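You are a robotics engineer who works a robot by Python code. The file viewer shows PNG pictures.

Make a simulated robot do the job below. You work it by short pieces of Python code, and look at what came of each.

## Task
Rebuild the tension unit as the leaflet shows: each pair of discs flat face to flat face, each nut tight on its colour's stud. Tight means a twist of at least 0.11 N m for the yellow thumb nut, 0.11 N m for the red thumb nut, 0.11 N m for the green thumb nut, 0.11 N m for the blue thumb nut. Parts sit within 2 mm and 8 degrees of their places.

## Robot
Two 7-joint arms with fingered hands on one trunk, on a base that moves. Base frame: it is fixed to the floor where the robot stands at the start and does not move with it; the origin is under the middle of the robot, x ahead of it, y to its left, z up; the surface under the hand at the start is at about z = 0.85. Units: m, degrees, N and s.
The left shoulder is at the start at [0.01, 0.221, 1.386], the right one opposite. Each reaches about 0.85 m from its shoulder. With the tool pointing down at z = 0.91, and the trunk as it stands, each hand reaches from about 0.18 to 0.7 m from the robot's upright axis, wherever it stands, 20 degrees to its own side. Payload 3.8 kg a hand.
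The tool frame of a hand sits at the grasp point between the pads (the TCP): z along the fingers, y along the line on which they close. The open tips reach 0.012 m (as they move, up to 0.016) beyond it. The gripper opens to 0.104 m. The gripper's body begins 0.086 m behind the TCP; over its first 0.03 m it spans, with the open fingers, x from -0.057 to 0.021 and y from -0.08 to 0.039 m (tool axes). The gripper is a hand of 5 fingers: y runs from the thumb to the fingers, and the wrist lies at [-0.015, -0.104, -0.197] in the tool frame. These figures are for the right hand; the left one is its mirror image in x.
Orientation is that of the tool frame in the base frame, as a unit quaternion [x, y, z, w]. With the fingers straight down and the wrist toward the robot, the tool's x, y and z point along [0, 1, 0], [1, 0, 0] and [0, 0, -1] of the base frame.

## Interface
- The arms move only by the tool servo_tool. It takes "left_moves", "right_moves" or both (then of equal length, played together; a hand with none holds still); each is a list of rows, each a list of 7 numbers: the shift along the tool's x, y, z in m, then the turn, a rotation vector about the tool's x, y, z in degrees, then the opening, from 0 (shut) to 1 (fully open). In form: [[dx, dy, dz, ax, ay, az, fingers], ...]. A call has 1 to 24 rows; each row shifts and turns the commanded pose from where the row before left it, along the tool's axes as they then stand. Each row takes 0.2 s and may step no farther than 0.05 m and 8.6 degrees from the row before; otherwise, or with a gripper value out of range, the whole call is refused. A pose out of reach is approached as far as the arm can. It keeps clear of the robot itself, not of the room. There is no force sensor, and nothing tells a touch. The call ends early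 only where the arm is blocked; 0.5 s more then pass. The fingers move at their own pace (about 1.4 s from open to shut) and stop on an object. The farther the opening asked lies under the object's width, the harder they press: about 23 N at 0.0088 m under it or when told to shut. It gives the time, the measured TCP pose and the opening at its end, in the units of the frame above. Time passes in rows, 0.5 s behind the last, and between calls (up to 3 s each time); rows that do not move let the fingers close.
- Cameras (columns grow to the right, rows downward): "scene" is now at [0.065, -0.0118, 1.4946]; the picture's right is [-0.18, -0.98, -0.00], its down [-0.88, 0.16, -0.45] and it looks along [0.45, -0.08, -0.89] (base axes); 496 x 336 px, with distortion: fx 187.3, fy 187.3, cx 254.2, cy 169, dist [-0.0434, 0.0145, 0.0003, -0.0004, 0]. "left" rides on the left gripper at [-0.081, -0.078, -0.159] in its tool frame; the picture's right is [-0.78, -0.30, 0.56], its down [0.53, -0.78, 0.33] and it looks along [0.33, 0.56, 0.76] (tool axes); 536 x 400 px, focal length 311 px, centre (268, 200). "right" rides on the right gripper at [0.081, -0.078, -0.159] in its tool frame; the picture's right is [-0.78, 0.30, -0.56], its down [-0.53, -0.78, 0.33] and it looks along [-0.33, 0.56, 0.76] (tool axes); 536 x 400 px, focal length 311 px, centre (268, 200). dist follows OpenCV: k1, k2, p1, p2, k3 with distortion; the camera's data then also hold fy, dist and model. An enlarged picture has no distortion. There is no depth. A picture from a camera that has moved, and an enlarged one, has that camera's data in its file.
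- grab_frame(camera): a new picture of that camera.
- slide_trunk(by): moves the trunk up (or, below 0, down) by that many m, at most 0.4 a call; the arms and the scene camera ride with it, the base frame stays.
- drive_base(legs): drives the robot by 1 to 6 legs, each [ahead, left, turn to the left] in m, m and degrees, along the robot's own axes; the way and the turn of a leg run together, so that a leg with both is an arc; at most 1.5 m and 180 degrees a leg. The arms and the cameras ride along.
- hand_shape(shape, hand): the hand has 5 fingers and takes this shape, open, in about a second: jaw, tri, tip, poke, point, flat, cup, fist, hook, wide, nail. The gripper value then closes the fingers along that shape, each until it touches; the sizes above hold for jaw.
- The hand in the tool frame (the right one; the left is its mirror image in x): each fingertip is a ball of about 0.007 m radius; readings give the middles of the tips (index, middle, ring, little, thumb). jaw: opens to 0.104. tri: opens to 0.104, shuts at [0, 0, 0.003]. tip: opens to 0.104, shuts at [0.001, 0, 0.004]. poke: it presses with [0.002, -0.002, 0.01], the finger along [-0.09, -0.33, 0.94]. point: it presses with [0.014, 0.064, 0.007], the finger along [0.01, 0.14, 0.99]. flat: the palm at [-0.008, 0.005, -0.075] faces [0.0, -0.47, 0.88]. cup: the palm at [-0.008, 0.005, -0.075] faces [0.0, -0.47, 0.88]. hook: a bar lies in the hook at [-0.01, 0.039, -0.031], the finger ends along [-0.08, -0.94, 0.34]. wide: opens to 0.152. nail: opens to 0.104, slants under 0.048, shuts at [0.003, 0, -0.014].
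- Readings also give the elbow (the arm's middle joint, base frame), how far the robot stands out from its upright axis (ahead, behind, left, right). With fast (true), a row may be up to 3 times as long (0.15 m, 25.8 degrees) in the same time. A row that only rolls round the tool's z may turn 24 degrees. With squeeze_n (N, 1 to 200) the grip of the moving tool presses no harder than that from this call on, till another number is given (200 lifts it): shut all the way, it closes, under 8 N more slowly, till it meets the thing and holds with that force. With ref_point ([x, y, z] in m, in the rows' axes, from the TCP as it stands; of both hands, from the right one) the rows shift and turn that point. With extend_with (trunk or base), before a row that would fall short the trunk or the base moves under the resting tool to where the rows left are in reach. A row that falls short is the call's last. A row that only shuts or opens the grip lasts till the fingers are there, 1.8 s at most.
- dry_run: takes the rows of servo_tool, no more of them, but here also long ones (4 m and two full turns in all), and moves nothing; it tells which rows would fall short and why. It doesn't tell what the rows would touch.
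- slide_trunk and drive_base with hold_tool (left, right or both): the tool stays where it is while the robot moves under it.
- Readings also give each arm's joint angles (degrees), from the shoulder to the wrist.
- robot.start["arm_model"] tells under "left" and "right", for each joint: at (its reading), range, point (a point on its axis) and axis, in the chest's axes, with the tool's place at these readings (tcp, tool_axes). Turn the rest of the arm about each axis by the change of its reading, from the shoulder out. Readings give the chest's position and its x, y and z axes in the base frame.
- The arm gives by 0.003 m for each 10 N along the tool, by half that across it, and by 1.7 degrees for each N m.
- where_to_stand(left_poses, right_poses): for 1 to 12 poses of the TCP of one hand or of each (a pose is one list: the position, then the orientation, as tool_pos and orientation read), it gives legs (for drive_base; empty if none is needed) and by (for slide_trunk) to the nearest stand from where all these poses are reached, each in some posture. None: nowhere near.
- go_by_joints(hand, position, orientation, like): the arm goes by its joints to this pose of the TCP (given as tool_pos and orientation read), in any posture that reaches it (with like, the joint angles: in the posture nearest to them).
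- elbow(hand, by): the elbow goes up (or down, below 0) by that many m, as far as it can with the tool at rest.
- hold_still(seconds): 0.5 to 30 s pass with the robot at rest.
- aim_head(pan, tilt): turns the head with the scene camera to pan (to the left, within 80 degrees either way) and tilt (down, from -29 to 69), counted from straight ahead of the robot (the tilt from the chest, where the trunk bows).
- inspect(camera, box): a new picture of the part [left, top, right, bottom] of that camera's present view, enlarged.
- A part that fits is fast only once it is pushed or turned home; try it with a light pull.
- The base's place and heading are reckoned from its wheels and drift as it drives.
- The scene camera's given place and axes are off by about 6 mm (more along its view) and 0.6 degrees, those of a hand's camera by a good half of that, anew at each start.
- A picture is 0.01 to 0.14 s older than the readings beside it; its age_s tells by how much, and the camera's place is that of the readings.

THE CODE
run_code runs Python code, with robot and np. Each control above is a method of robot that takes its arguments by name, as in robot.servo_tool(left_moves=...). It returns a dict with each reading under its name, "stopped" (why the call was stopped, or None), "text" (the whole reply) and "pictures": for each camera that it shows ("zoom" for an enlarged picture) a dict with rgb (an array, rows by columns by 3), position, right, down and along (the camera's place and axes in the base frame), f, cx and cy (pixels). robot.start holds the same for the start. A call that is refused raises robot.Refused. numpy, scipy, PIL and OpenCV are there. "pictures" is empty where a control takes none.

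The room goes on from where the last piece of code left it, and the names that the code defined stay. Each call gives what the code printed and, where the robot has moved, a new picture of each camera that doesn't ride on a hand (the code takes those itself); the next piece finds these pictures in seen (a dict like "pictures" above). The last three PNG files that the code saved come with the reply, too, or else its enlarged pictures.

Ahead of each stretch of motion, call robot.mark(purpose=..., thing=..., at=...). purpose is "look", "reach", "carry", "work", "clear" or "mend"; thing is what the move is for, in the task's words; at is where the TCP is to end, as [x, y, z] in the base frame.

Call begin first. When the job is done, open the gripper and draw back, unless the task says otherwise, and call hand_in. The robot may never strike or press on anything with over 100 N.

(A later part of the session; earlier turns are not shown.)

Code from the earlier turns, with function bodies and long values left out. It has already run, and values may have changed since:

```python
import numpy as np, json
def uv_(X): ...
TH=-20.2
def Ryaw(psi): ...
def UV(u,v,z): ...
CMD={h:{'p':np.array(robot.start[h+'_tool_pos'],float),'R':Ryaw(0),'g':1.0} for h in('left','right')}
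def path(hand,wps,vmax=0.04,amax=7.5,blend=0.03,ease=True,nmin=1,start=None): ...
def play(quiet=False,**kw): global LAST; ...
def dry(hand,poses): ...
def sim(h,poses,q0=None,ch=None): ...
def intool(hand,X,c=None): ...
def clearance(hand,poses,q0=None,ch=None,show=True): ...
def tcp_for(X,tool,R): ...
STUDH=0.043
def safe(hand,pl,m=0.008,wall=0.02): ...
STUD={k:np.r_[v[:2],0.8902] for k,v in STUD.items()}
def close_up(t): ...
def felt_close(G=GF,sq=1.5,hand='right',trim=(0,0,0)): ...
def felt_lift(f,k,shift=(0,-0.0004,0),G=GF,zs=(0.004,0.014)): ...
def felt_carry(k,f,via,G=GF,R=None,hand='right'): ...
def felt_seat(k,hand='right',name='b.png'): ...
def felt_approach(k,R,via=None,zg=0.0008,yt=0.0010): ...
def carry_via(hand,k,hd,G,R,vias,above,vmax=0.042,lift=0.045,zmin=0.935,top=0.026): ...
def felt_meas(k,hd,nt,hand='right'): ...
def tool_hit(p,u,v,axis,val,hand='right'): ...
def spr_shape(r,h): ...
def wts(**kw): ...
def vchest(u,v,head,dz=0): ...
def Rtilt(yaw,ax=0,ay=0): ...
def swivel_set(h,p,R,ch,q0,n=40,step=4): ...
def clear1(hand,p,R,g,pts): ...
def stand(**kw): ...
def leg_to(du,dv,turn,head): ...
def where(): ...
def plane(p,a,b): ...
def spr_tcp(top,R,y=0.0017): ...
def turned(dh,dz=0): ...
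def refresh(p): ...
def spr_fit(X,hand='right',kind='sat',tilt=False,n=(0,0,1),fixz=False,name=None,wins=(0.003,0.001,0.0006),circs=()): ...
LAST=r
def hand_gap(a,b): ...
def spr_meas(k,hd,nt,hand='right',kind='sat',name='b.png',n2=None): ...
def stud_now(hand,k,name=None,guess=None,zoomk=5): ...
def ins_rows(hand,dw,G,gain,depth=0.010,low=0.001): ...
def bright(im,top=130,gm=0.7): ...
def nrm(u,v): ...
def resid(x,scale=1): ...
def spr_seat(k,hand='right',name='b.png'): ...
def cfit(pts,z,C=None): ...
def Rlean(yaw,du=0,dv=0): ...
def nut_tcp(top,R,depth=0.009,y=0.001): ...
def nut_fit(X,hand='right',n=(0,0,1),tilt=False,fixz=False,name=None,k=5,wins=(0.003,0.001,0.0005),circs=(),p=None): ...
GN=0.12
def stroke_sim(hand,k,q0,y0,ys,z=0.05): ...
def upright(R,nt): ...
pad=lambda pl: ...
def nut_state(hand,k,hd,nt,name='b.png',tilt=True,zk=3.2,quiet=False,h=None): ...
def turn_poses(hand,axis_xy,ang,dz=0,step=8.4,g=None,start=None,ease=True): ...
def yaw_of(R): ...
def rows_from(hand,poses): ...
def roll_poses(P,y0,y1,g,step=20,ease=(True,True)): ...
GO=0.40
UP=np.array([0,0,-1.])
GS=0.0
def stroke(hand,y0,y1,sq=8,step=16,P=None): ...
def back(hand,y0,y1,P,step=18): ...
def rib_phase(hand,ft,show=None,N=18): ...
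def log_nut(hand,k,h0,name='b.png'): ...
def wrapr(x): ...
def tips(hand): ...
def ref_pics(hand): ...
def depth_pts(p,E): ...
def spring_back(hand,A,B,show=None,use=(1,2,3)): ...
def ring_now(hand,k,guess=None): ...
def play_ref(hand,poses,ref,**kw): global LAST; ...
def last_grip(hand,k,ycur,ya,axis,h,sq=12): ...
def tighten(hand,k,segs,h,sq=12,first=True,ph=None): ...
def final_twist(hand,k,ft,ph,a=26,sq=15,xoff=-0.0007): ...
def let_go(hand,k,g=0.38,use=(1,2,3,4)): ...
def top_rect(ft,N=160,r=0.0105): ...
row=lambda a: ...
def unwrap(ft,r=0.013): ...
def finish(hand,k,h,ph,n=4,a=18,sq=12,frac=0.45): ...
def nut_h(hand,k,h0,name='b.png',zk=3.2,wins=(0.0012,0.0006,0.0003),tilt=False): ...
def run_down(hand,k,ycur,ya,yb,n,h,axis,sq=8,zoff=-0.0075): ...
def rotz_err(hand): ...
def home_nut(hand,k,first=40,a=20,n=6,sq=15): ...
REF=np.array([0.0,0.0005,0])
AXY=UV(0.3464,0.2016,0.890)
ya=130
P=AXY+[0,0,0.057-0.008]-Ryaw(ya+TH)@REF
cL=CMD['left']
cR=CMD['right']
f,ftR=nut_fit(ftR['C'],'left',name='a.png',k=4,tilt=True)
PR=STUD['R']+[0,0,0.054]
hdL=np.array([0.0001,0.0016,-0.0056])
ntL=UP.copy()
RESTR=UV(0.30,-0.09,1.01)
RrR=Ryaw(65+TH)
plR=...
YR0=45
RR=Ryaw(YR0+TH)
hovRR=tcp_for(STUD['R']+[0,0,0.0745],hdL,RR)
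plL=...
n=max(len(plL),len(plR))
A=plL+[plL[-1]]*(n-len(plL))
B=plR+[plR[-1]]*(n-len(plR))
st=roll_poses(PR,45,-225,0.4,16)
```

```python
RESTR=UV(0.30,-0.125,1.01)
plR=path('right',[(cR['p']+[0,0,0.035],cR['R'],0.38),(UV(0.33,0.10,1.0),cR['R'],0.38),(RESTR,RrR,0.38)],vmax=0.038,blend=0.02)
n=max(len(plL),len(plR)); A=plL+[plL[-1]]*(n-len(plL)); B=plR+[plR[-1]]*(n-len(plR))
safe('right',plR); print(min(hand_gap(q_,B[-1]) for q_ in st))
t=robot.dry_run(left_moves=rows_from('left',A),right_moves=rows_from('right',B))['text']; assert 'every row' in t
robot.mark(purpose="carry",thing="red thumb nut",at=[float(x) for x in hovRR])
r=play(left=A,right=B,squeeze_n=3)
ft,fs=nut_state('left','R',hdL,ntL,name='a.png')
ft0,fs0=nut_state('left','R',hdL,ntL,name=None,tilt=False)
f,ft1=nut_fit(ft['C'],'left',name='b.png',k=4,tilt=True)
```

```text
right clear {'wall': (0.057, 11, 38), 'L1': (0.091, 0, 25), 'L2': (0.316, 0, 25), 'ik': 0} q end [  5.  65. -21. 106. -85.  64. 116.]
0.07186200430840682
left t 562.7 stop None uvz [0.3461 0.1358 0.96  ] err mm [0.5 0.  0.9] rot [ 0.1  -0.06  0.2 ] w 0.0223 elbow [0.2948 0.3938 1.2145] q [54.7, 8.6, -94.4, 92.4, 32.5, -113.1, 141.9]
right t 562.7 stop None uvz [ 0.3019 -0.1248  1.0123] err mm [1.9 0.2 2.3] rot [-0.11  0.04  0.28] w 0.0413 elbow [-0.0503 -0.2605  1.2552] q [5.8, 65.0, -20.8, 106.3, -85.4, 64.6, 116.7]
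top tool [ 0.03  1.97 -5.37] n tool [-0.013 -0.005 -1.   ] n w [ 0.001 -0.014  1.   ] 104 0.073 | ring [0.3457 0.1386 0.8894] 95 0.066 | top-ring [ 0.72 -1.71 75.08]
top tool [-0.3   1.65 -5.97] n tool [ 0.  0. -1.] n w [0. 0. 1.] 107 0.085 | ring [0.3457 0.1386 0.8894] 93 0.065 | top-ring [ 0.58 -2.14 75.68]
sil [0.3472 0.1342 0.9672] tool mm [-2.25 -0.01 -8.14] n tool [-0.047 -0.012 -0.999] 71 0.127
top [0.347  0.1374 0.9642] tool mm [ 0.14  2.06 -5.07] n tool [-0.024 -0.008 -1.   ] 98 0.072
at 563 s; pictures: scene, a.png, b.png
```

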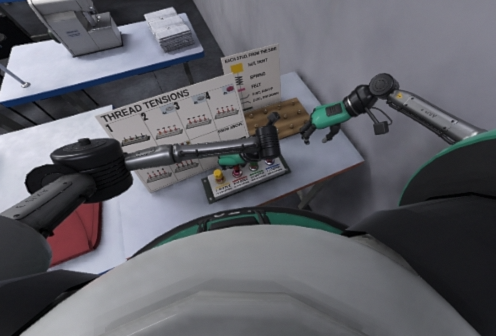

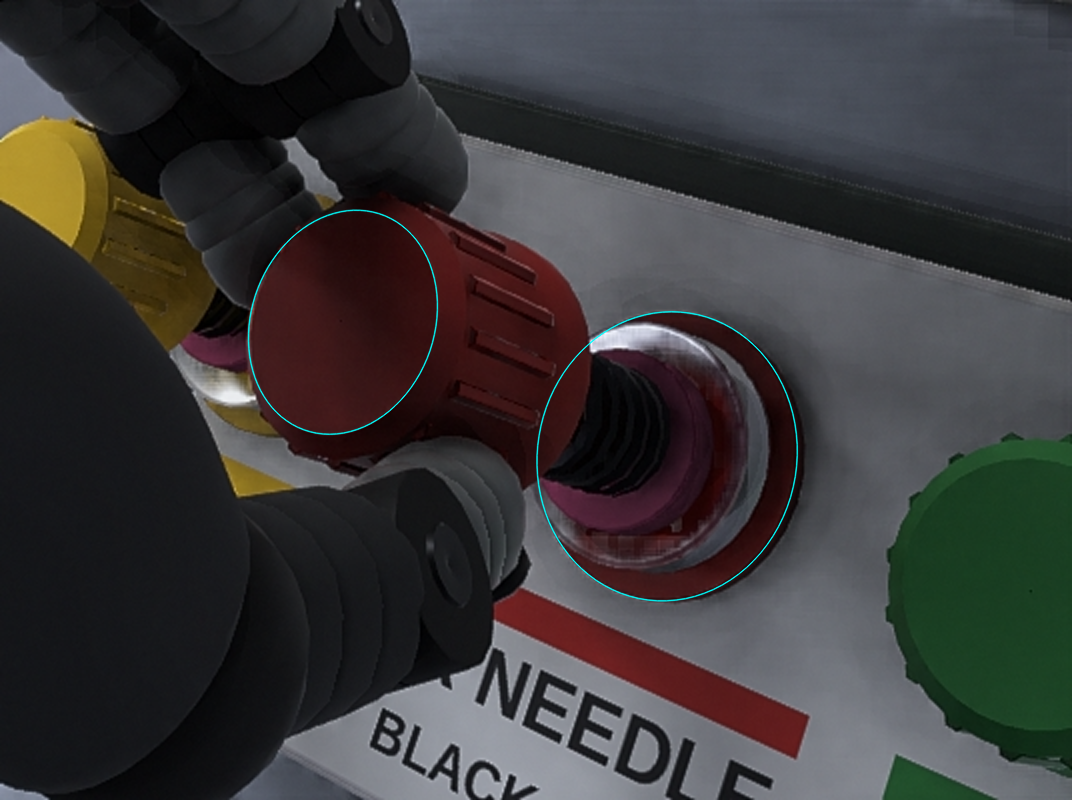

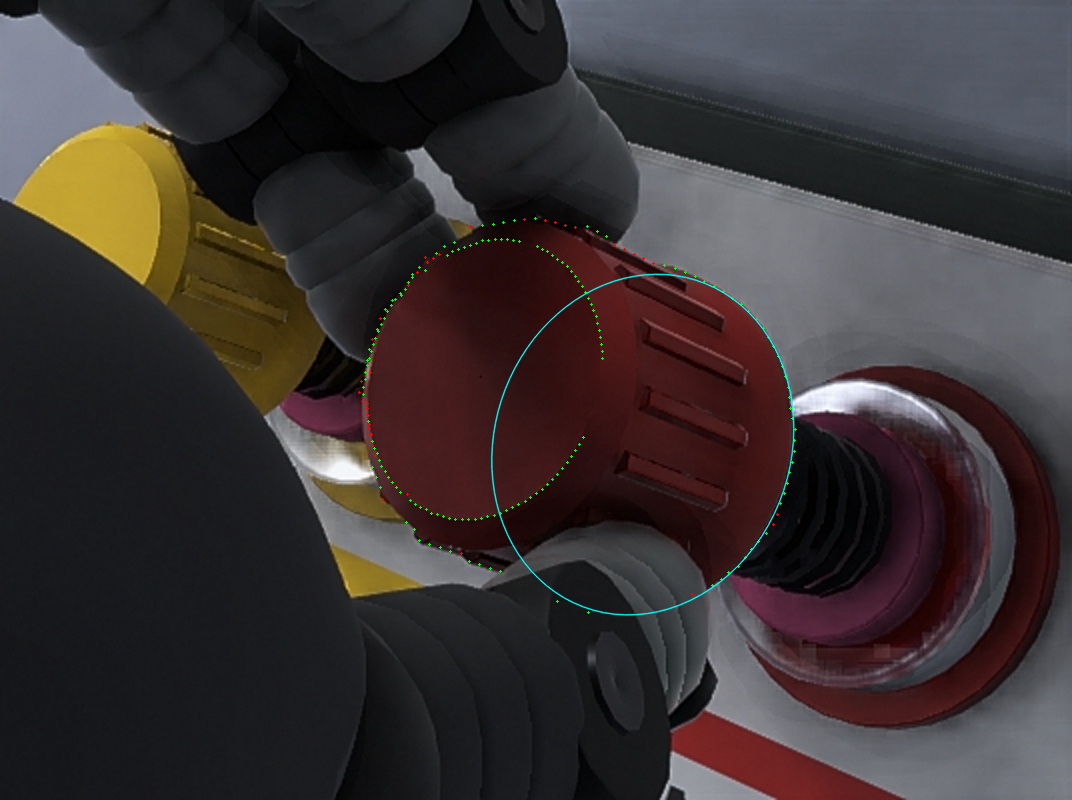

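```python
c=CMD['left']; hdL=np.array([0.0001,0.00195,-0.0053]); top=c['p']+c['R']@hdL
dw=fs['C']+[0,0,STUDH]-(top-[0,0,0.024]); print(dw*1000)
cc=c['p']+np.r_[dw[:2],0]*0.75; gap=-dw[2]
robot.mark(purpose="carry",thing="red thumb nut",at=[float(x) for x in cc-[0,0,gap+0.0064]])
r=play(left=[(cc-[0,0,z],c['R'],GN) for z in (gap-0.005,gap-0.002,gap-0.0005,gap+0.001,gap+0.003,gap+0.005,gap+0.0064)])
ft,fs=nut_state('left','R',hdL,ntL,name='a.png')
```

```text
[-0.6816  1.6549 -8.0113]
left t 564.3 stop None uvz [0.3466 0.1377 0.946 ] err mm [1.9 0.9 1.3] rot [ 0.03 -0.16  0.2 ] w 0.0215 elbow [0.2911 0.3973 1.209 ] q [53.6, 8.5, -95.2, 90.9, 31.4, -111.5, 142.0]
top tool [-0.26  1.64 -5.68] n tool [-0.007 -0.033 -0.999] n w [-0.027 -0.021  0.999] 103 0.078 | ring [0.346 0.138 0.889] 87 0.055 | top-ring [-0.03 -0.22 61.33]
at 564 s; pictures: scene, a.png
```

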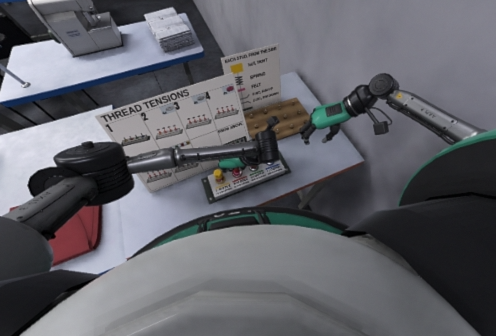

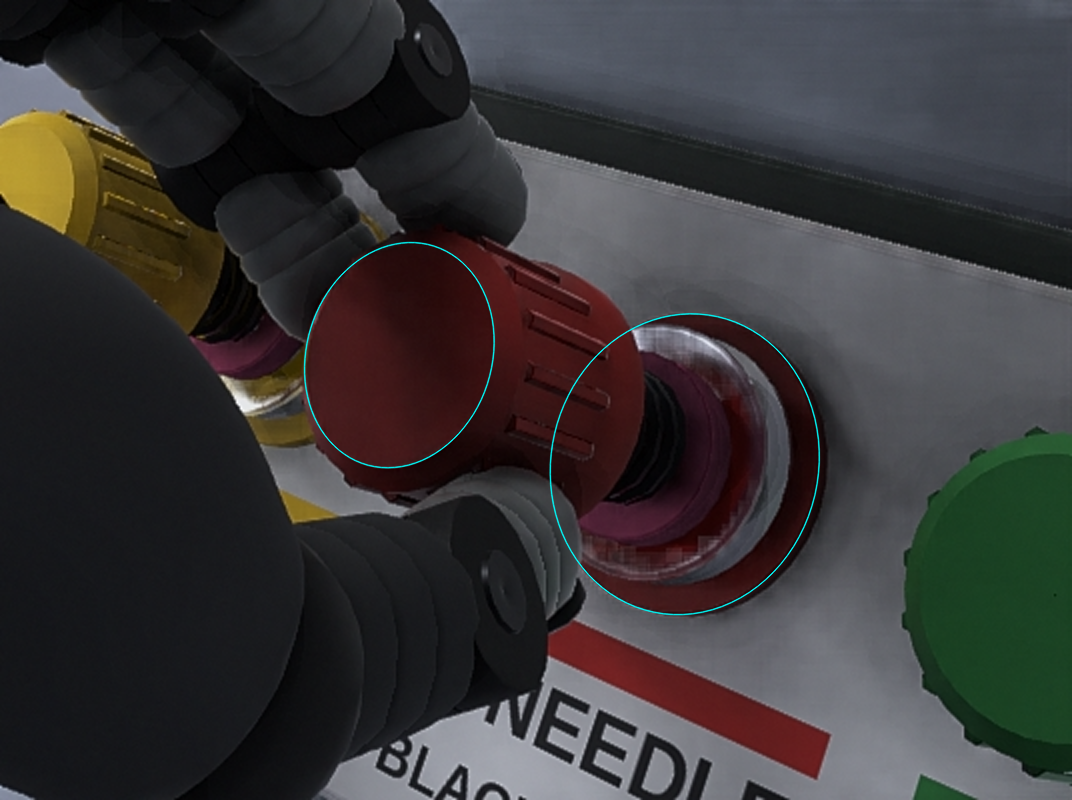

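```python
c=CMD['left']; ref=np.array([-0.0001,0.0017,0]); A0=c['p']+c['R']@ref
def about(Aw,y,g): R=Ryaw(y+TH); return (Aw-R@ref,R,g)
ps=[about(A0-[0,0,0.0012*min(1,t*1.6)],45-45*t,GN) for t in (0.08,0.26,0.445,0.63,0.815,1)]
A1=A0-[0,0,0.0012]
ps+=[about(A1,yaw_,GN) for yaw_ in -225*np.cumsum([1]*14+[0.7,0.35])/15.05]
print(len(ps)); t=dry('left',ps); b=clearance('left',ps); assert 'every row' in t and b['L1'][0]>0.03
robot.mark(purpose="work",thing="red thumb nut",at=[float(x) for x in ps[-1][0]])
r=play_ref('left',ps,ref,squeeze_n=3)
h,ph,ft,fs=log_nut('left','R',0.0604,name='a.png'); tips('left')
print(LAST['text'].split('left joints allow')[-1][:60])
```

```text
22
every row is in reach
left fingertips at the last pose, as now bent (base frame): [[0.376, 0.027, 0.94], [0.359, 0.02, 0.941], [0.354, -0.008, 1.004], [0.345, -0.014, 1.01], [0.384, -0.009, 0.941]]
left clear {'wall': (0.371, 0, 26), 'L1': (0.056, 21, 26), 'L2': (0.259, 21, 26), 'ik': 0.0002} q end [  75.   -4. -116.   57.  110.  -93. -152.]
left t 569.7 stop None uvz [0.3481 0.1384 0.9441] err mm [1.  1.8 0.6] rot [-0.02  0.11  0.27] w 0.0217 elbow [0.3174 0.3303 1.2932] q [73.6, -3.2, -113.1, 57.2, -73.7, 95.0, 28.3]
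top tool [ 1.71  2.41 -5.18] 110 0.036 | ring [0.3443 0.1373 0.8887] 87 0.067 | h free 60.64 h by ray 59.98
R yaw 135 h 59.98 rib 21.9 strength 0.48
   idx [-8.8 17.7  3.8] mid [ 9.6 18.2  4.1] th [ -0.2 -18.5   2.4]
 a turn about the tool's z of: [180.0, -120.0]
trunk travel
at 570 s; pictures: scene, a.png
```

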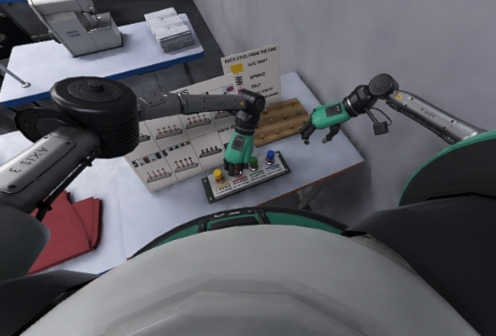

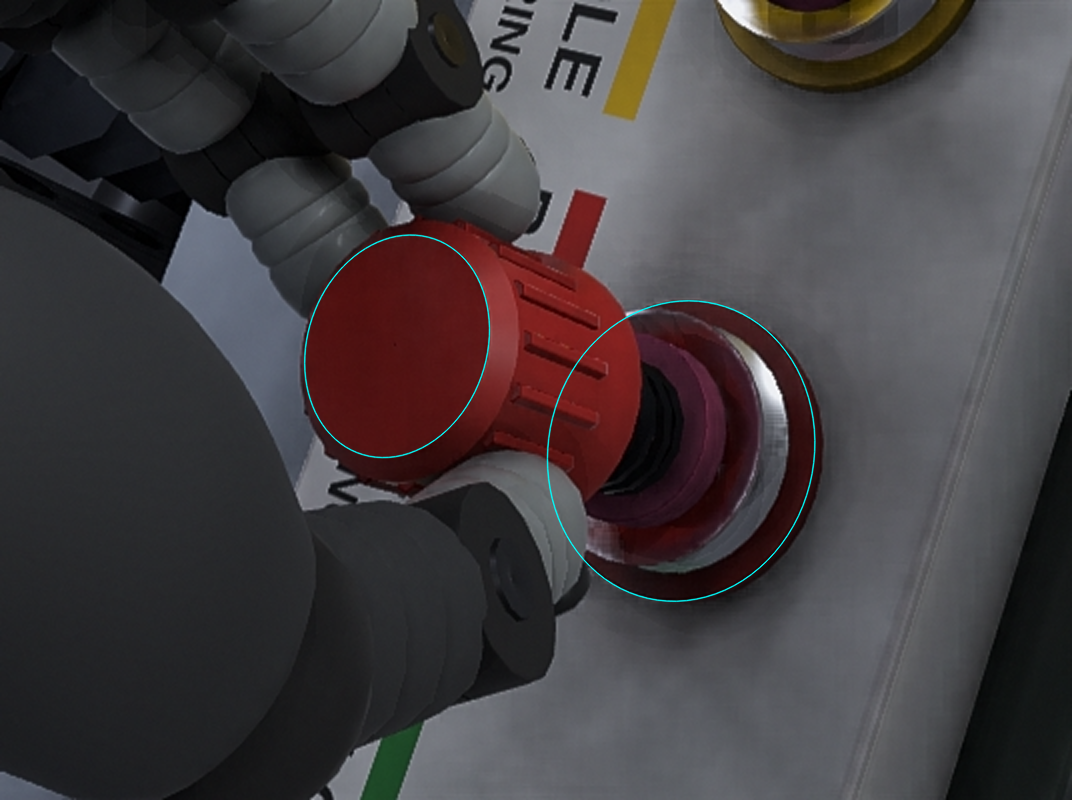

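```python
c=CMD['left']; AXR=UV(0.3452,0.1375,0.889); P=AXR+[0,0,0.0603-0.0075]; cR=CMD['right']
for y1 in (-100,-110,45):
    ps=[(P,Ryaw(y_+TH),GO) for y_ in np.linspace(-218,y1,16)]; print('back to',y1,robot.dry_run(left_moves=rows_from('left',ps))['text'].split('\n')[0])
for y1 in (-330,-360,-390):
    ps=[(P,Ryaw(y_+TH),GO) for y_ in np.linspace(-230,y1,12)]; print('on to',y1,robot.dry_run(left_moves=rows_from('left',ps))['text'].split('\n')[0])
ps=[(P,Ryaw(y_+TH),GO) for y_ in np.arange(-230,-400,-10)]
for (q,e,pts),p_ in zip(sim('left',ps),ps): print(round(yaw_of(p_[1])),q.round(),round(e,4),'elbow',uv_(pts[3]).round(2),round(hand_gap(p_,(cR['p'],cR['R'],0.38)),3))
clearance('left',ps)
ps=[(P,Ryaw(y_+TH),GO) for y_ in np.arange(-220,-60,10)]
for (q,e,pts),p_ in zip(sim('left',ps),ps): print(round(yaw_of(p_[1])),q.round(),round(e,4),'elbow',uv_(pts[3]).round(2))
```

```text
back to -100 every row is in reach
back to -110 every row is in reach
back to 45 every row is in reach
on to -330 every row is in reach
on to -360 every row is in reach
on to -390 every row is in reach
130 [  74.   -4. -114.   58.  -76.   95.   25.] 0.0 elbow [0.32 0.33 1.29] 0.11
120 [  75.   -5. -116.   60.  -79.   96.   19.] 0.0 elbow [0.31 0.32 1.3 ] 0.097
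110 [  76.   -6. -118.   63.  -82.   96.   13.] 0.0 elbow [0.31 0.32 1.3 ] 0.085
100 [  77.   -7. -120.   66.  -85.   96.    8.] 0.0 elbow [0.32 0.31 1.31] 0.077
90 [  79.   -7. -122.   70.  -89.   95.    3.] 0.0 elbow [0.32 0.31 1.32] 0.074
80 [  80.   -7. -124.   74.  -93.   93.   -2.] 0.0 elbow [0.32 0.31 1.32] 0.076
70 [  82.   -7. -126.   79.  -97.   91.   -7.] 0.0 elbow [0.32 0.31 1.33] 0.083
60 [  84.   -7. -128.   83. -101.   89.  -11.] 0.0 elbow [0.32 0.31 1.34] 0.09
50 [  86.   -7. -130.   88. -105.   86.  -15.] 0.0 elbow [0.32 0.31 1.35] 0.078
40 [  88.   -6. -132.   93. -110.   83.  -19.] 0.0 elbow [0.33 0.32 1.36] 0.072
30 [  90.   -6. -134.   97. -115.   79.  -23.] 0.0 elbow [0.33 0.32 1.37] 0.072
20 [  93.   -5. -136.  101. -121.   75.  -27.] 0.0 elbow [0.33 0.32 1.38] 0.079
10 [  95.   -5. -139.  104. -127.   71.  -30.] 0.0 elbow [0.33 0.33 1.39] 0.092
0 [  97.   -4. -141.  107. -133.   66.  -34.] 0.0 elbow [0.33 0.33 1.4 ] 0.109
-10 [  99.   -3. -144.  110. -140.   61.  -37.] 0.0 elbow [0.34 0.34 1.41] 0.129
-20 [  98.    2. -144.  112. -149.   58.  -44.] 0.0 elbow [0.34 0.36 1.4 ] 0.149
-30 [  97.    6. -144.  113. -156.   53.  -51.] 0.0 elbow [0.35 0.38 1.4 ] 0.17
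left clear {'wall': (0.364, 3, 29), 'L1': (0.058, 0, 26), 'L2': (0.257, 1, 26), 'ik': 0} q end [  97.    6. -144.  113. -156.   53.  -51.]
140 [  73.   -2. -113.   57.  -73.   94.   32.] 0.0 elbow [0.32 0.33 1.29]
150 [  72.    0. -111.   58.  -70.   92.   39.] 0.0 elbow [0.32 0.35 1.29]
160 [  72.    3. -109.   59.  -68.   89.   46.] 0.0 elbow [0.32 0.36 1.29]
170 [  71.    6. -107.   61.  -66.   85.   53.] 0.0 elbow [0.33 0.38 1.28]
180 [  71.   10. -106.   64.  -64.   80.   61.] 0.0 elbow [0.33 0.39 1.28]
190 [  70.   13. -105.   68.  -63.   75.   68.] 0.0 elbow [0.33 0.41 1.28]
200 [  70.   17. -105.   72.  -63.   69.   76.] 0.0 elbow [0.33 0.43 1.28]
-150 [  70.   21. -105.   77.  -63.   62.   85.] 0.0 elbow [0.33 0.45 1.28]
-140 [  70.   25. -105.   81.  -64.   55.   93.] 0.0 elbow [0.33 0.47 1.29]
-130 [  71.   28. -106.   86.  -66.   48.  103.] 0.0001 elbow [0.33 0.49 1.29]
-120 [  72.   30. -109.   90.  -70.   40.  115.] 0.0001 elbow [0.33 0.5  1.3 ]
-110 [  74.   32. -113.   95.  -76.   31.  129.] 0.0 elbow [0.33 0.51 1.31]
-100 [  79.   32. -119.   99.  -86.   23.  150.] 0.0001 elbow [0.33 0.51 1.32]
-90 [  97.   18. -144.  101.  -76.    1.  165.] 0.0076 elbow [0.35 0.44 1.4 ]
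-80 [  96.   19. -144.  100.  -69.   -0.  165.] 0.0256 elbow [0.35 0.45 1.39]
-70 [  95.   21. -144.   99.  -62.   -2.  165.] 0.0434 elbow [0.35 0.46 1.39]
at 570 s; pictures: scene
```

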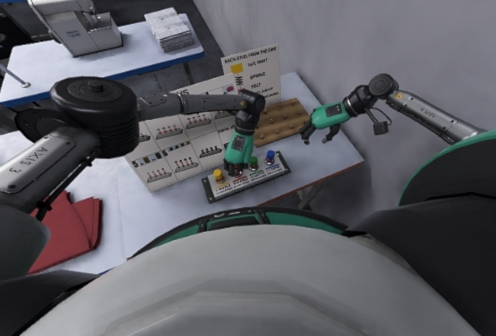

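```python
c=CMD['left']; ref=np.array([0.0005,0.002,0])
ps=turn_poses('left',c['p']+c['R']@ref,-145,step=15); t=dry('left',ps); assert 'every row' in t
r=play_ref('left',ps,ref,squeeze_n=3)
h,ph,ft,fs=log_nut('left','R',0.060,name='a.png'); tips('left')
print(LAST['text'].split('left joints allow')[-1][:60])
AXR=UV(0.3455,0.1376,0.8892)
if not r['stopped'] and abs(h-0.060)<0.0008:
    ycur,h,ph,ft,fs=run_down('left','R',-370,-112,-370,2,0.060,AXR)
```

```text
every row is in reach
left fingertips at the last pose, as now bent (base frame): [[0.382, -0.006, 0.94], [0.392, 0.009, 0.94], [0.379, 0.035, 1.004], [0.383, 0.046, 1.01], [0.356, 0.019, 0.941]]
left t 572.4 stop None uvz [0.3467 0.138  0.9441] err mm [3.4 0.4 0.6] rot [-0.14 -0.21 -0.21] w 0.0207 elbow [0.3478 0.4214 1.3272] q [82.5, 14.8, -127.5, 110.6, -150.8, 73.8, -56.1]
top tool [ 1.15  2.32 -4.73] 112 0.033 | ring [0.3456 0.1383 0.8886] 89 0.068 | h free 60.41 h by ray 59.63
R yaw -10 h 59.63 rib 18.3 strength 0.52
   idx [-8.8 17.7  3.8] mid [ 8.4 18.   3.9] th [ -1.1 -18.1   2.5]
 a turn about the tool's z of: [90.0, -310.0]
trunk travel l
left t 577.2 stop None uvz [0.3476 0.1382 0.9437] err mm [2.1 0.6 2. ] rot [-0.21  0.08  0.47] w 0.0409 elbow [0.2702 0.5264 1.2071] q [44.1, 33.5, -74.0, 94.1, -99.2, 55.4, 127.9]
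left t 582.5 stop None uvz [0.348  0.1376 0.9431] err mm [2.5 0.  1.4] rot [-0.1  -0.06 -0.31] w 0.0174 elbow [0.3459 0.4151 1.3351] q [84.0, 13.6, -129.2, 110.3, -150.0, 72.5, -54.5]
top tool [ 0.84  1.28 -6.03] 113 0.032 | ring [0.3468 0.1383 0.8888] 85 0.061 | h free 59.69 h by ray 58.92
R yaw -10 h 58.92 rib 8.1 strength 0.46
   idx [-8.7 15.3  3.8] mid [ 9.1 16.3  4.7] th [ -1.4 -18.8   3.7]
   measured 58.92 expected 59.28
left t 587.4 stop None uvz [0.3474 0.1381 0.9413] err mm [1.9 0.5 0.5] rot [0.   0.   0.26] w 0.0402 elbow [0.2664 0.5234 1.2008] q [42.2, 32.7, -71.7, 93.7, -100.7, 57.0, 127.3]
left t 592.2 stop None uvz [0.3467 0.138  0.9417] err mm [1.2 0.4 0.9] rot [ 0.17 -0.3  -0.31] w 0.0174 elbow [0.3504 0.4172 1.335 ] q [83.3, 13.9, -128.5, 110.0, -150.0, 72.9, -55.7]
top tool [-0.05  1.23 -6.66] 112 0.037 | ring [0.3466 0.137  0.8894] 85 0.07 | h free 58.71 h by ray 58.12
R yaw -10 h 58.12 rib 3.4 strength 0.42
   idx [-7.2 16.7  4.1] mid [ 8.6 15.   3.1] th [ -1.3 -18.    2.8]
   measured 58.12 expected 58.42
at 592 s; pictures: scene, a.png, b.png
```

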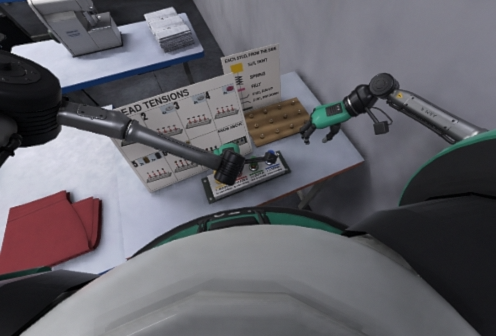

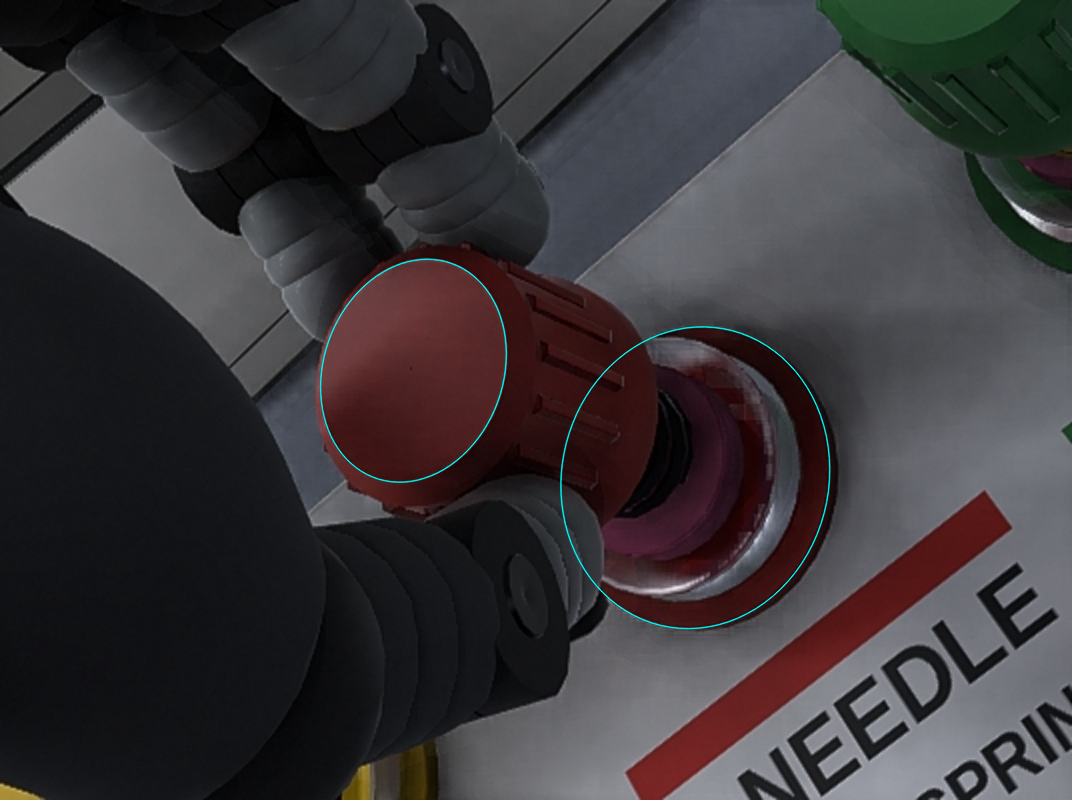

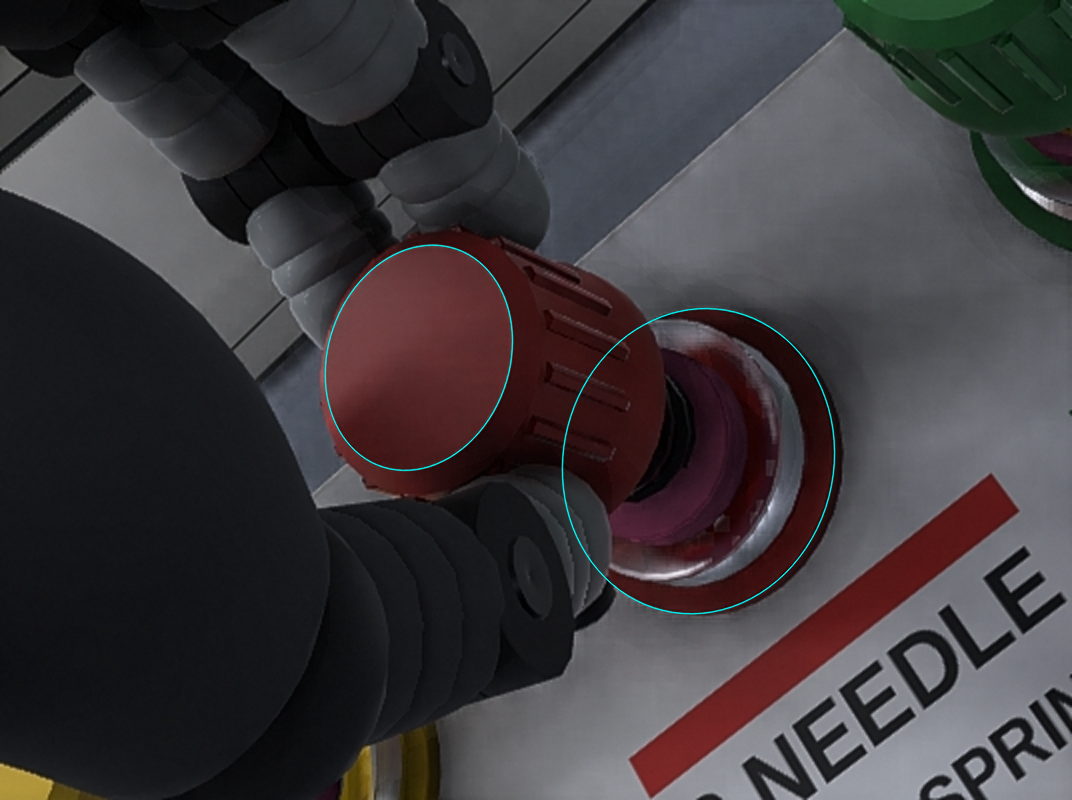

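```python
AXR=UV(0.3458,0.1376,0.8892)
ycur,h,ph,ft,fs=run_down('left','R',-370,-112,-370,2,0.0584,AXR)
```

```text
left t 597.0 stop None uvz [0.3477 0.1385 0.9408] err mm [1.9 0.9 0.7] rot [0.15 0.07 0.11] w 0.0424 elbow [0.2688 0.5246 1.2044] q [43.4, 33.0, -73.3, 93.5, -99.8, 56.1, 127.4]
left t 602.1 stop None uvz [0.347  0.1378 0.9402] err mm [1.2 0.2 0.1] rot [ 0.11 -0.2  -0.21] w 0.0202 elbow [0.3461 0.4166 1.3364] q [83.3, 13.2, -129.1, 109.4, -150.0, 72.5, -54.8]
top tool [ 1.2   1.02 -6.27] 111 0.029 | ring [0.3469 0.1384 0.889 ] 87 0.067 | h free 58.07 h by ray 57.38
R yaw -10 h 57.37 rib 0.9 strength 0.4
   idx [-9.2 15.5  3.9] mid [ 8.1 15.8  4. ] th [ -0.4 -18.9   2.8]
   measured 57.37 expected 57.68
left t 607.0 stop None uvz [0.3474 0.1381 0.9409] err mm [1.6 0.5 1.6] rot [ 0.04  0.11 -0.11] w 0.0428 elbow [0.265  0.5239 1.2017] q [42.4, 32.8, -71.9, 93.7, -100.3, 57.0, 126.9]
left t 612.1 stop None uvz [0.3476 0.1382 0.9398] err mm [1.8 0.6 0.5] rot [ 0.17 -0.3  -0.21] w 0.0194 elbow [0.3483 0.4166 1.3322] q [82.3, 13.9, -128.5, 109.4, -150.9, 73.1, -55.7]
top tool [ 0.19  1.41 -6.5 ] 109 0.027 | ring [0.3471 0.1373 0.8888] 84 0.064 | h free 57.59 h by ray 56.99
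R yaw -10 h 56.99 rib 1.8 strength 0.38
   idx [-8.5 17.1  3.6] mid [ 9.2 15.3  4.1] th [  0.1 -18.6   3.1]
   measured 56.99 expected 56.84
at 612 s; pictures: scene, b.png
```

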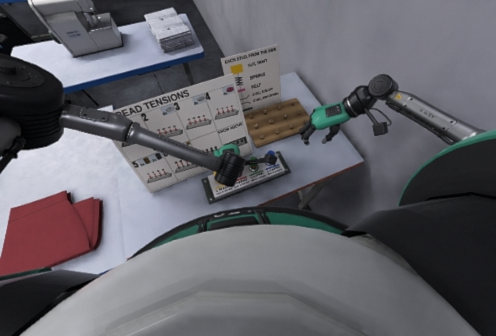

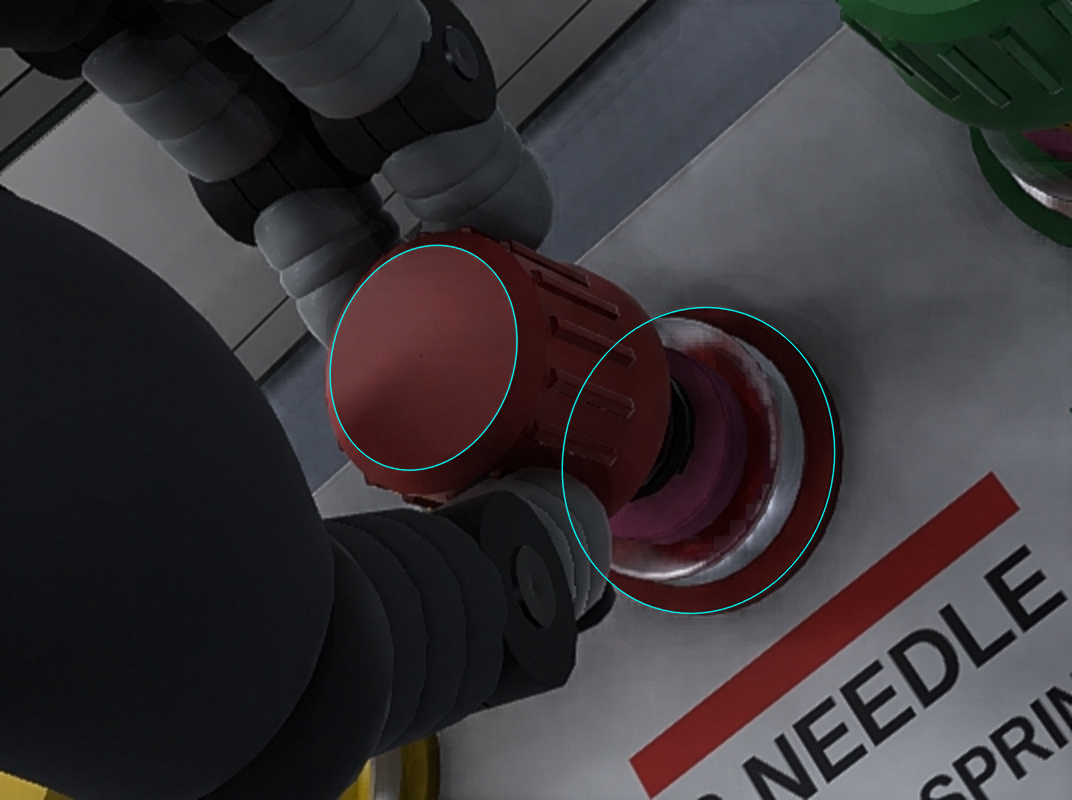

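```python
REF=np.array([0.0,0.0006,0])
def home_nut(hand,k,first=40,a=20,n=9,sq=17):
    h,ph,ft,fs=log_nut(hand,k,0.0572,name=None); e0=rotz_err(hand); lag=0
    for i in range(n):
        c=CMD[hand]; AX=c['p']+c['R']@REF; an=first if i==0 else a
        ps=([(c['p'],c['R'],GS)]+turn_poses(hand,AX,-an,step=14,g=GS)) if i==0 else turn_poses(hand,AX,-an,step=10,g=GS,ease=False)
        r=play_ref(hand,ps,REF,squeeze_n=sq)
        ph0=ph; h,ph,ft,fs=log_nut(hand,k,0.057,name='b.png'); T=tips(hand); sl=(ph-ph0+an+1.5)%22.5-1.5; lag+=sl; xn=intool(hand,ft['C'])[0]*1000
        print('   lag',round(sl,1),'of',an,'sum',round(lag,1),'thumb x',round(T[4,0],1),'nut x',round(xn,1),'twist reading',round(rotz_err(hand)-e0,2))
        if r['stopped'] or T[4,0]<-5 or T[4,0]>3 or abs(xn)>3.2 or ft['ni']<50 or (i>0 and sl>13 and T[4,0]<-3): break
    return yaw_of(CMD[hand]['R']),h,ph,ft,fs
last_grip('left','R',-370,-122,AXR,0.0572)
ycur,h,ph,ft,fs=home_nut('left','R',first=70,n=8)
```

```text
left t 617.0 stop None uvz [0.3483 0.1392 0.9392] err mm [2.2 1.1 0.8] rot [-0.05  0.15  0.1 ] w 0.0415 elbow [0.2797 0.5098 1.2109] q [46.9, 30.9, -75.9, 89.1, -92.6, 60.1, 115.5]
top tool [ 1.11  2.96 -7.39] 109 0.038 | ring [0.3456 0.1351 0.889 ] 82 0.053 | h free 57.31 h by ray 56.83
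R yaw -122 h 56.83 rib 0.5 strength 0.43
left t 619.9 stop None uvz [0.3482 0.1385 0.9395] err mm [1.8 1.  1.1] rot [ 0.15  0.21 -0.41] w 0.0188 elbow [0.3085 0.3818 1.2356] q [59.0, 6.6, -86.5, 59.7, -86.9, 96.7, 53.4]
top tool [ 1.55  2.26 -7.5 ] 112 0.036 | ring [0.344  0.1365 0.8893] 84 0.063 | h free 57.38 h by ray 56.64
R yaw 168 h 56.64 rib 2.9 strength 0.47
   idx [-7.9 16.8  3.8] mid [ 8.4 16.9  4.6] th [ -2.7 -16.9   3.2]
   lag 4.9 of 70 sum 4.9 thumb x -2.7 nut x 1.5 twist reading -0.51
left t 620.6 stop None uvz [0.3482 0.1381 0.9395] err mm [1.9 0.8 1.1] rot [-0.15  0.07  0.01] w 0.0186 elbow [0.3068 0.3547 1.2444] q [61.3, 1.6, -91.5, 56.7, -90.3, 101.9, 38.4]
top tool [ 1.4   2.1  -7.55] 113 0.045 | ring [0.3438 0.1374 0.8894] 80 0.067 | h free 57.15 h by ray 56.59
R yaw 148 h 56.59 rib 7.0 strength 0.43
   idx [-7.9 16.8  3.8] mid [ 8.4 15.3  4.1] th [ -2.7 -16.9   3.2]
   lag 1.6 of 20 sum 6.5 thumb x -2.7 nut x 1.4 twist reading -0.08
left t 621.4 stop None uvz [0.3485 0.1382 0.9394] err mm [2.3 1.1 1. ] rot [0.11 0.02 0.03] w 0.018 elbow [0.3029 0.3406 1.2494] q [63.4, -1.8, -97.1, 57.3, -94.9, 105.0, 24.2]
top tool [ 1.95  2.13 -7.54] 114 0.042 | ring [0.3434 0.1376 0.8894] 82 0.061 | h free 57.25 h by ray 56.51
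R yaw 128 h 56.51 rib 15.0 strength 0.36
   idx [-7.9 16.8  3.8] mid [ 9.4 15.8  3.4] th [ -2.7 -16.9   3.2]
   lag 5.5 of 20 sum 12.0 thumb x -2.7 nut x 2.0 twist reading -0.06
left t 622.4 stop None uvz [0.347  0.1361 0.9383] err mm [ 1.  -0.9 -0.1] rot [0.   0.11 0.14] w 0.0188 elbow [0.3017 0.3347 1.2472] q [63.0, -2.5, -98.7, 62.2, -104.6, 108.0, 10.8]
top tool [ 2.    2.32 -7.77] 109 0.046 | ring [0.3435 0.1387 0.8898] 82 0.056 | h free 57.12 h by ray 56.36
R yaw 108 h 56.36 rib 20.3 strength 0.31
   idx [-7.9 16.8  3.8] mid [ 9.4 15.8  3.4] th [ -3.2 -16.2   2.4]
   lag 2.7 of 20 sum 14.8 thumb x -3.2 nut x 2.0 twist reading 0.04
left t 623.2 stop None uvz [0.3471 0.1362 0.9386] err mm [ 1.3 -0.8  0.2] rot [0.02 0.11 0.41] w 0.0187 elbow [0.3067 0.3418 1.2545] q [64.2, -1.5, -102.8, 69.7, -112.0, 107.8, -1.4]
top tool [ 2.67  1.86 -7.49] 91 0.106 | ring [0.3434 0.1391 0.8891] 82 0.069 | h free 59.38 h by ray 56.74
R yaw 88 h 56.74 rib 6.3 strength 0.3
   idx [-7.7 16.1  3. ] mid [ 9.2 15.9  3.6] th [ -2.7 -16.9   3.5]
   lag 6.0 of 20 sum 20.8 thumb x -2.7 nut x 2.7 twist reading 0.32
left t 624.0 stop None uvz [0.3469 0.1358 0.9387] err mm [ 1.3 -1.2  0.3] rot [-0.11  0.04  0.36] w 0.0186 elbow [0.3161 0.3501 1.2663] q [67.8, 0.1, -108.9, 78.8, -117.6, 104.4, -12.4]
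top tool [ 2.66  1.73 -7.16] 111 0.045 | ring [0.3439 0.1398 0.8889] 82 0.065 | h free 57.43 h by ray 56.67
R yaw 68 h 56.67 rib 19.4 strength 0.22
   idx [-8.  14.6  2.7] mid [ 9.7 16.1  2.6] th [ -4.8 -17.    3.6]
   lag 10.6 of 20 sum 31.4 thumb x -4.8 nut x 2.7 twist reading 0.27
left t 624.9 stop None uvz [0.3439 0.1374 0.9377] err mm [-1.5  0.2 -0.7] rot [0.31 0.08 0.35] w 0.0171 elbow [0.3253 0.3614 1.2826] q [71.9, 2.3, -115.0, 88.3, -123.9, 99.3, -22.8]
top tool [-0.94  2.78 -7.25] 109 0.037 | ring [0.3481 0.1384 0.8892] 82 0.05 | h free 57.03 h by ray 56.43
R yaw 48 h 56.43 rib 15.8 strength 0.45
   idx [-10.4  17.    3.7] mid [10.2 14.7  2.8] th [ -2.4 -16.9   2.7]
   lag 16.4 of 20 sum 47.8 thumb x -2.4 nut x -0.9 twist reading 0.26
left t 626.0 stop None uvz [0.3467 0.1424 0.9379] err mm [ 1.4  5.1 -0.5] rot [ 0.26 -0.23 -0.1 ] w 0.0156 elbow [0.3343 0.3743 1.3031] q [76.7, 5.2, -121.4, 97.6, -131.8, 91.6, -32.8]
top tool [-4.22 -0.62 -9.03] 89 0.102 | ring [0.3467 0.133  0.8906] 88 0.057 | h free 59.17 h by ray 56.82
R yaw 28 h 56.82 rib 8.6 strength 0.45
   idx [-9.8 15.3  2.3] mid [ 9.2 10.1  2.8] th [13.2 -4.6 -1.3]
   lag 12.8 of 20 sum 60.6 thumb x 13.2 nut x -4.2 twist reading -0.19
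at 626 s; pictures: scene, b.png
```

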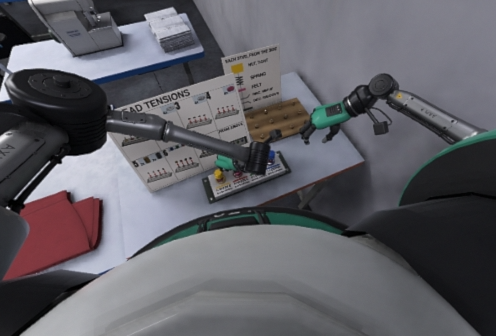

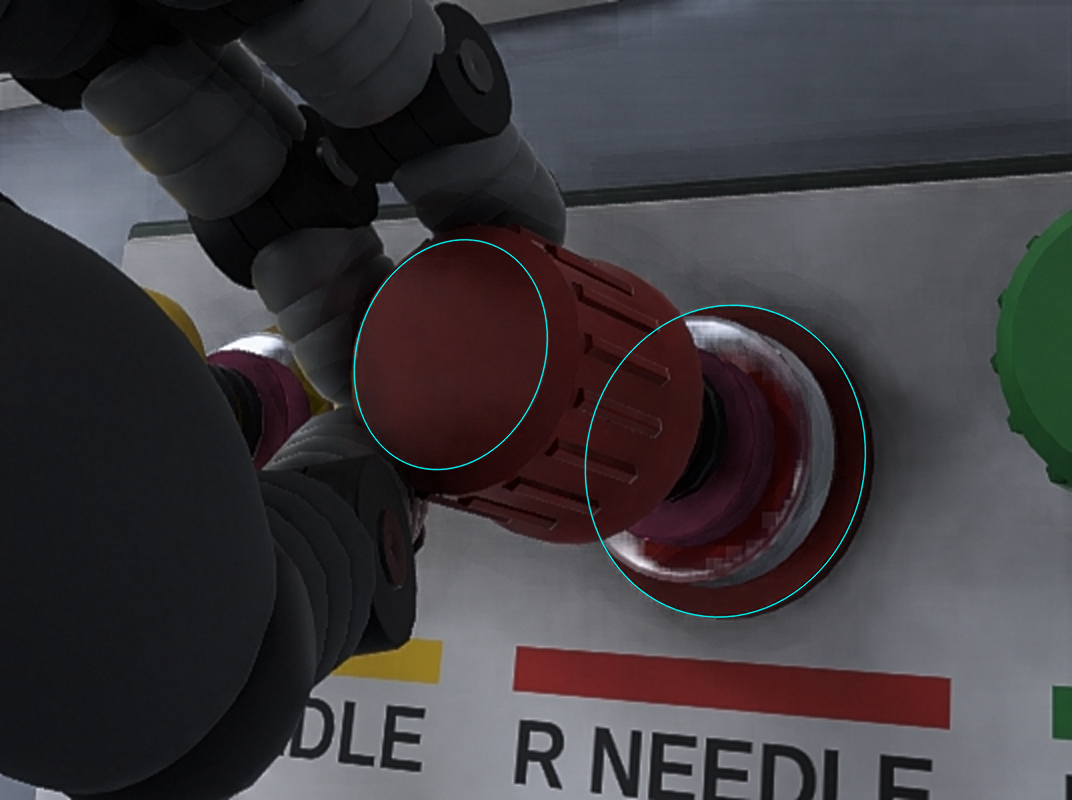

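```python
c=CMD['left']
r=play(left=[(c['p'],c['R'],0.35)]); tips('left')
h,ph,ft,fs=log_nut('left','R',0.057,name='a.png')
print(LAST['text'].split('left joints allow')[-1][:60])
```

```text
left t 627.2 stop None uvz [0.3465 0.1381 0.9385] err mm [1.2 0.8 0.1] rot [-0.24 -0.1  -0.26] w 0.0372 elbow [0.3343 0.3729 1.3044] q [76.8, 5.1, -121.1, 97.5, -131.8, 91.3, -32.9]
   idx [-9.3 26.1  5.1] mid [ 9.3 26.3  4.2] th [ -0.6 -26.1   2.5]
top tool [ 0.26  1.13 -7.57] 112 0.029 | ring [0.346  0.1382 0.8894] 78 0.06 | h free 56.99 h by ray 56.56
R yaw 28 h 56.55 rib 8.5 strength 0.47
 a turn about the tool's z of: [70.0, -270.0]
trunk travel l
at 627 s; pictures: scene, a.png
```

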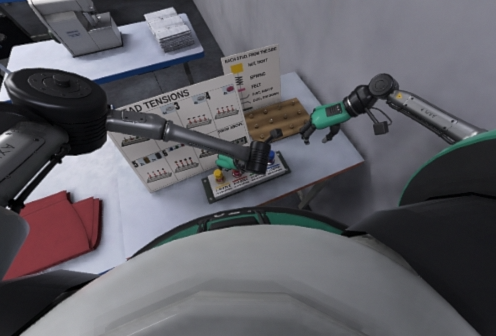

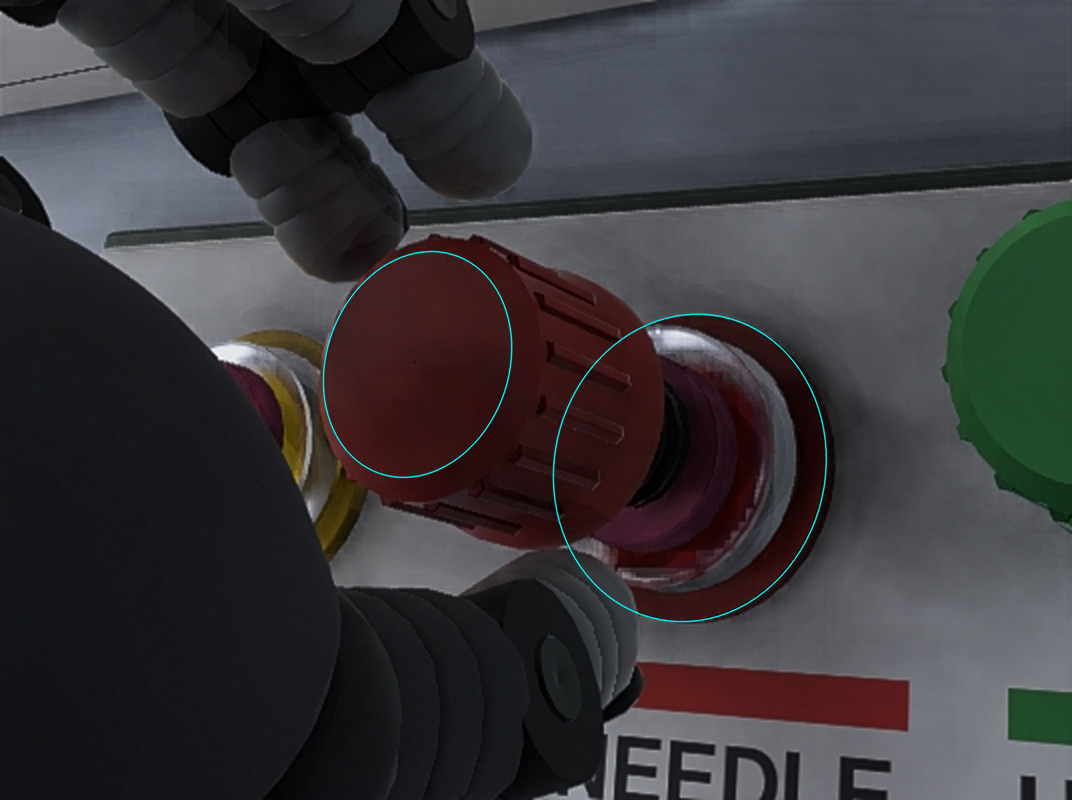

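```python
REF=np.array([0.0,0.0008,0]); c=CMD['left']
robot.mark(purpose="work",thing="red thumb nut",at=[float(x) for x in c['p']])
ycur,h,ph,ft,fs=home_nut('left','R',first=17,a=17,n=2,sq=18)
```

```text
top tool [ 0.26  1.13 -7.57] 111 0.03 | ring [0.346  0.1382 0.8894] 80 0.059 | h free 56.98 h by ray 56.56
R yaw 28 h 56.56 rib 8.5 strength 0.47
left t 629.3 stop None uvz [0.3474 0.1398 0.9396] err mm [2.2 2.3 1.2] rot [ 0.07 -0.09  0.28] w 0.0185 elbow [0.3404 0.3963 1.3094] q [77.6, 10.0, -122.8, 103.8, -141.7, 85.6, -44.0]
top tool [-1.07  1.31 -7.19] 85 0.097 | ring [0.3467 0.1366 0.889 ] 79 0.052 | h free 59.48 h by ray 56.54
R yaw 11 h 56.54 rib 7.6 strength 0.37
   idx [-7.8 17.2  4.4] mid [ 9.3 12.7  2.8] th [ -3.8 -18.4   3. ]
   lag 16.1 of 17 sum 16.1 thumb x -3.8 nut x -1.1 twist reading 0.54
left t 630.2 stop None uvz [0.3469 0.1401 0.9394] err mm [1.7 2.3 1. ] rot [ 0.28 -0.23  0.47] w 0.0178 elbow [0.3472 0.414  1.3272] q [81.9, 12.7, -127.9, 108.5, -148.5, 75.8, -52.7]
top tool [-1.81  1.44 -7.43] 89 0.031 | ring [0.3463 0.1356 0.8893] 81 0.055 | h free 57.39 h by ray 56.58
R yaw -6 h 56.58 rib 5.4 strength 0.47
   idx [-9.2 16.4  4.1] mid [10.  11.7  3.2] th [ -4.7 -16.9   3.2]
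   lag 14.9 of 17 sum 30.9 thumb x -4.7 nut x -1.8 twist reading 0.72
at 630 s; pictures: scene, b.png
```

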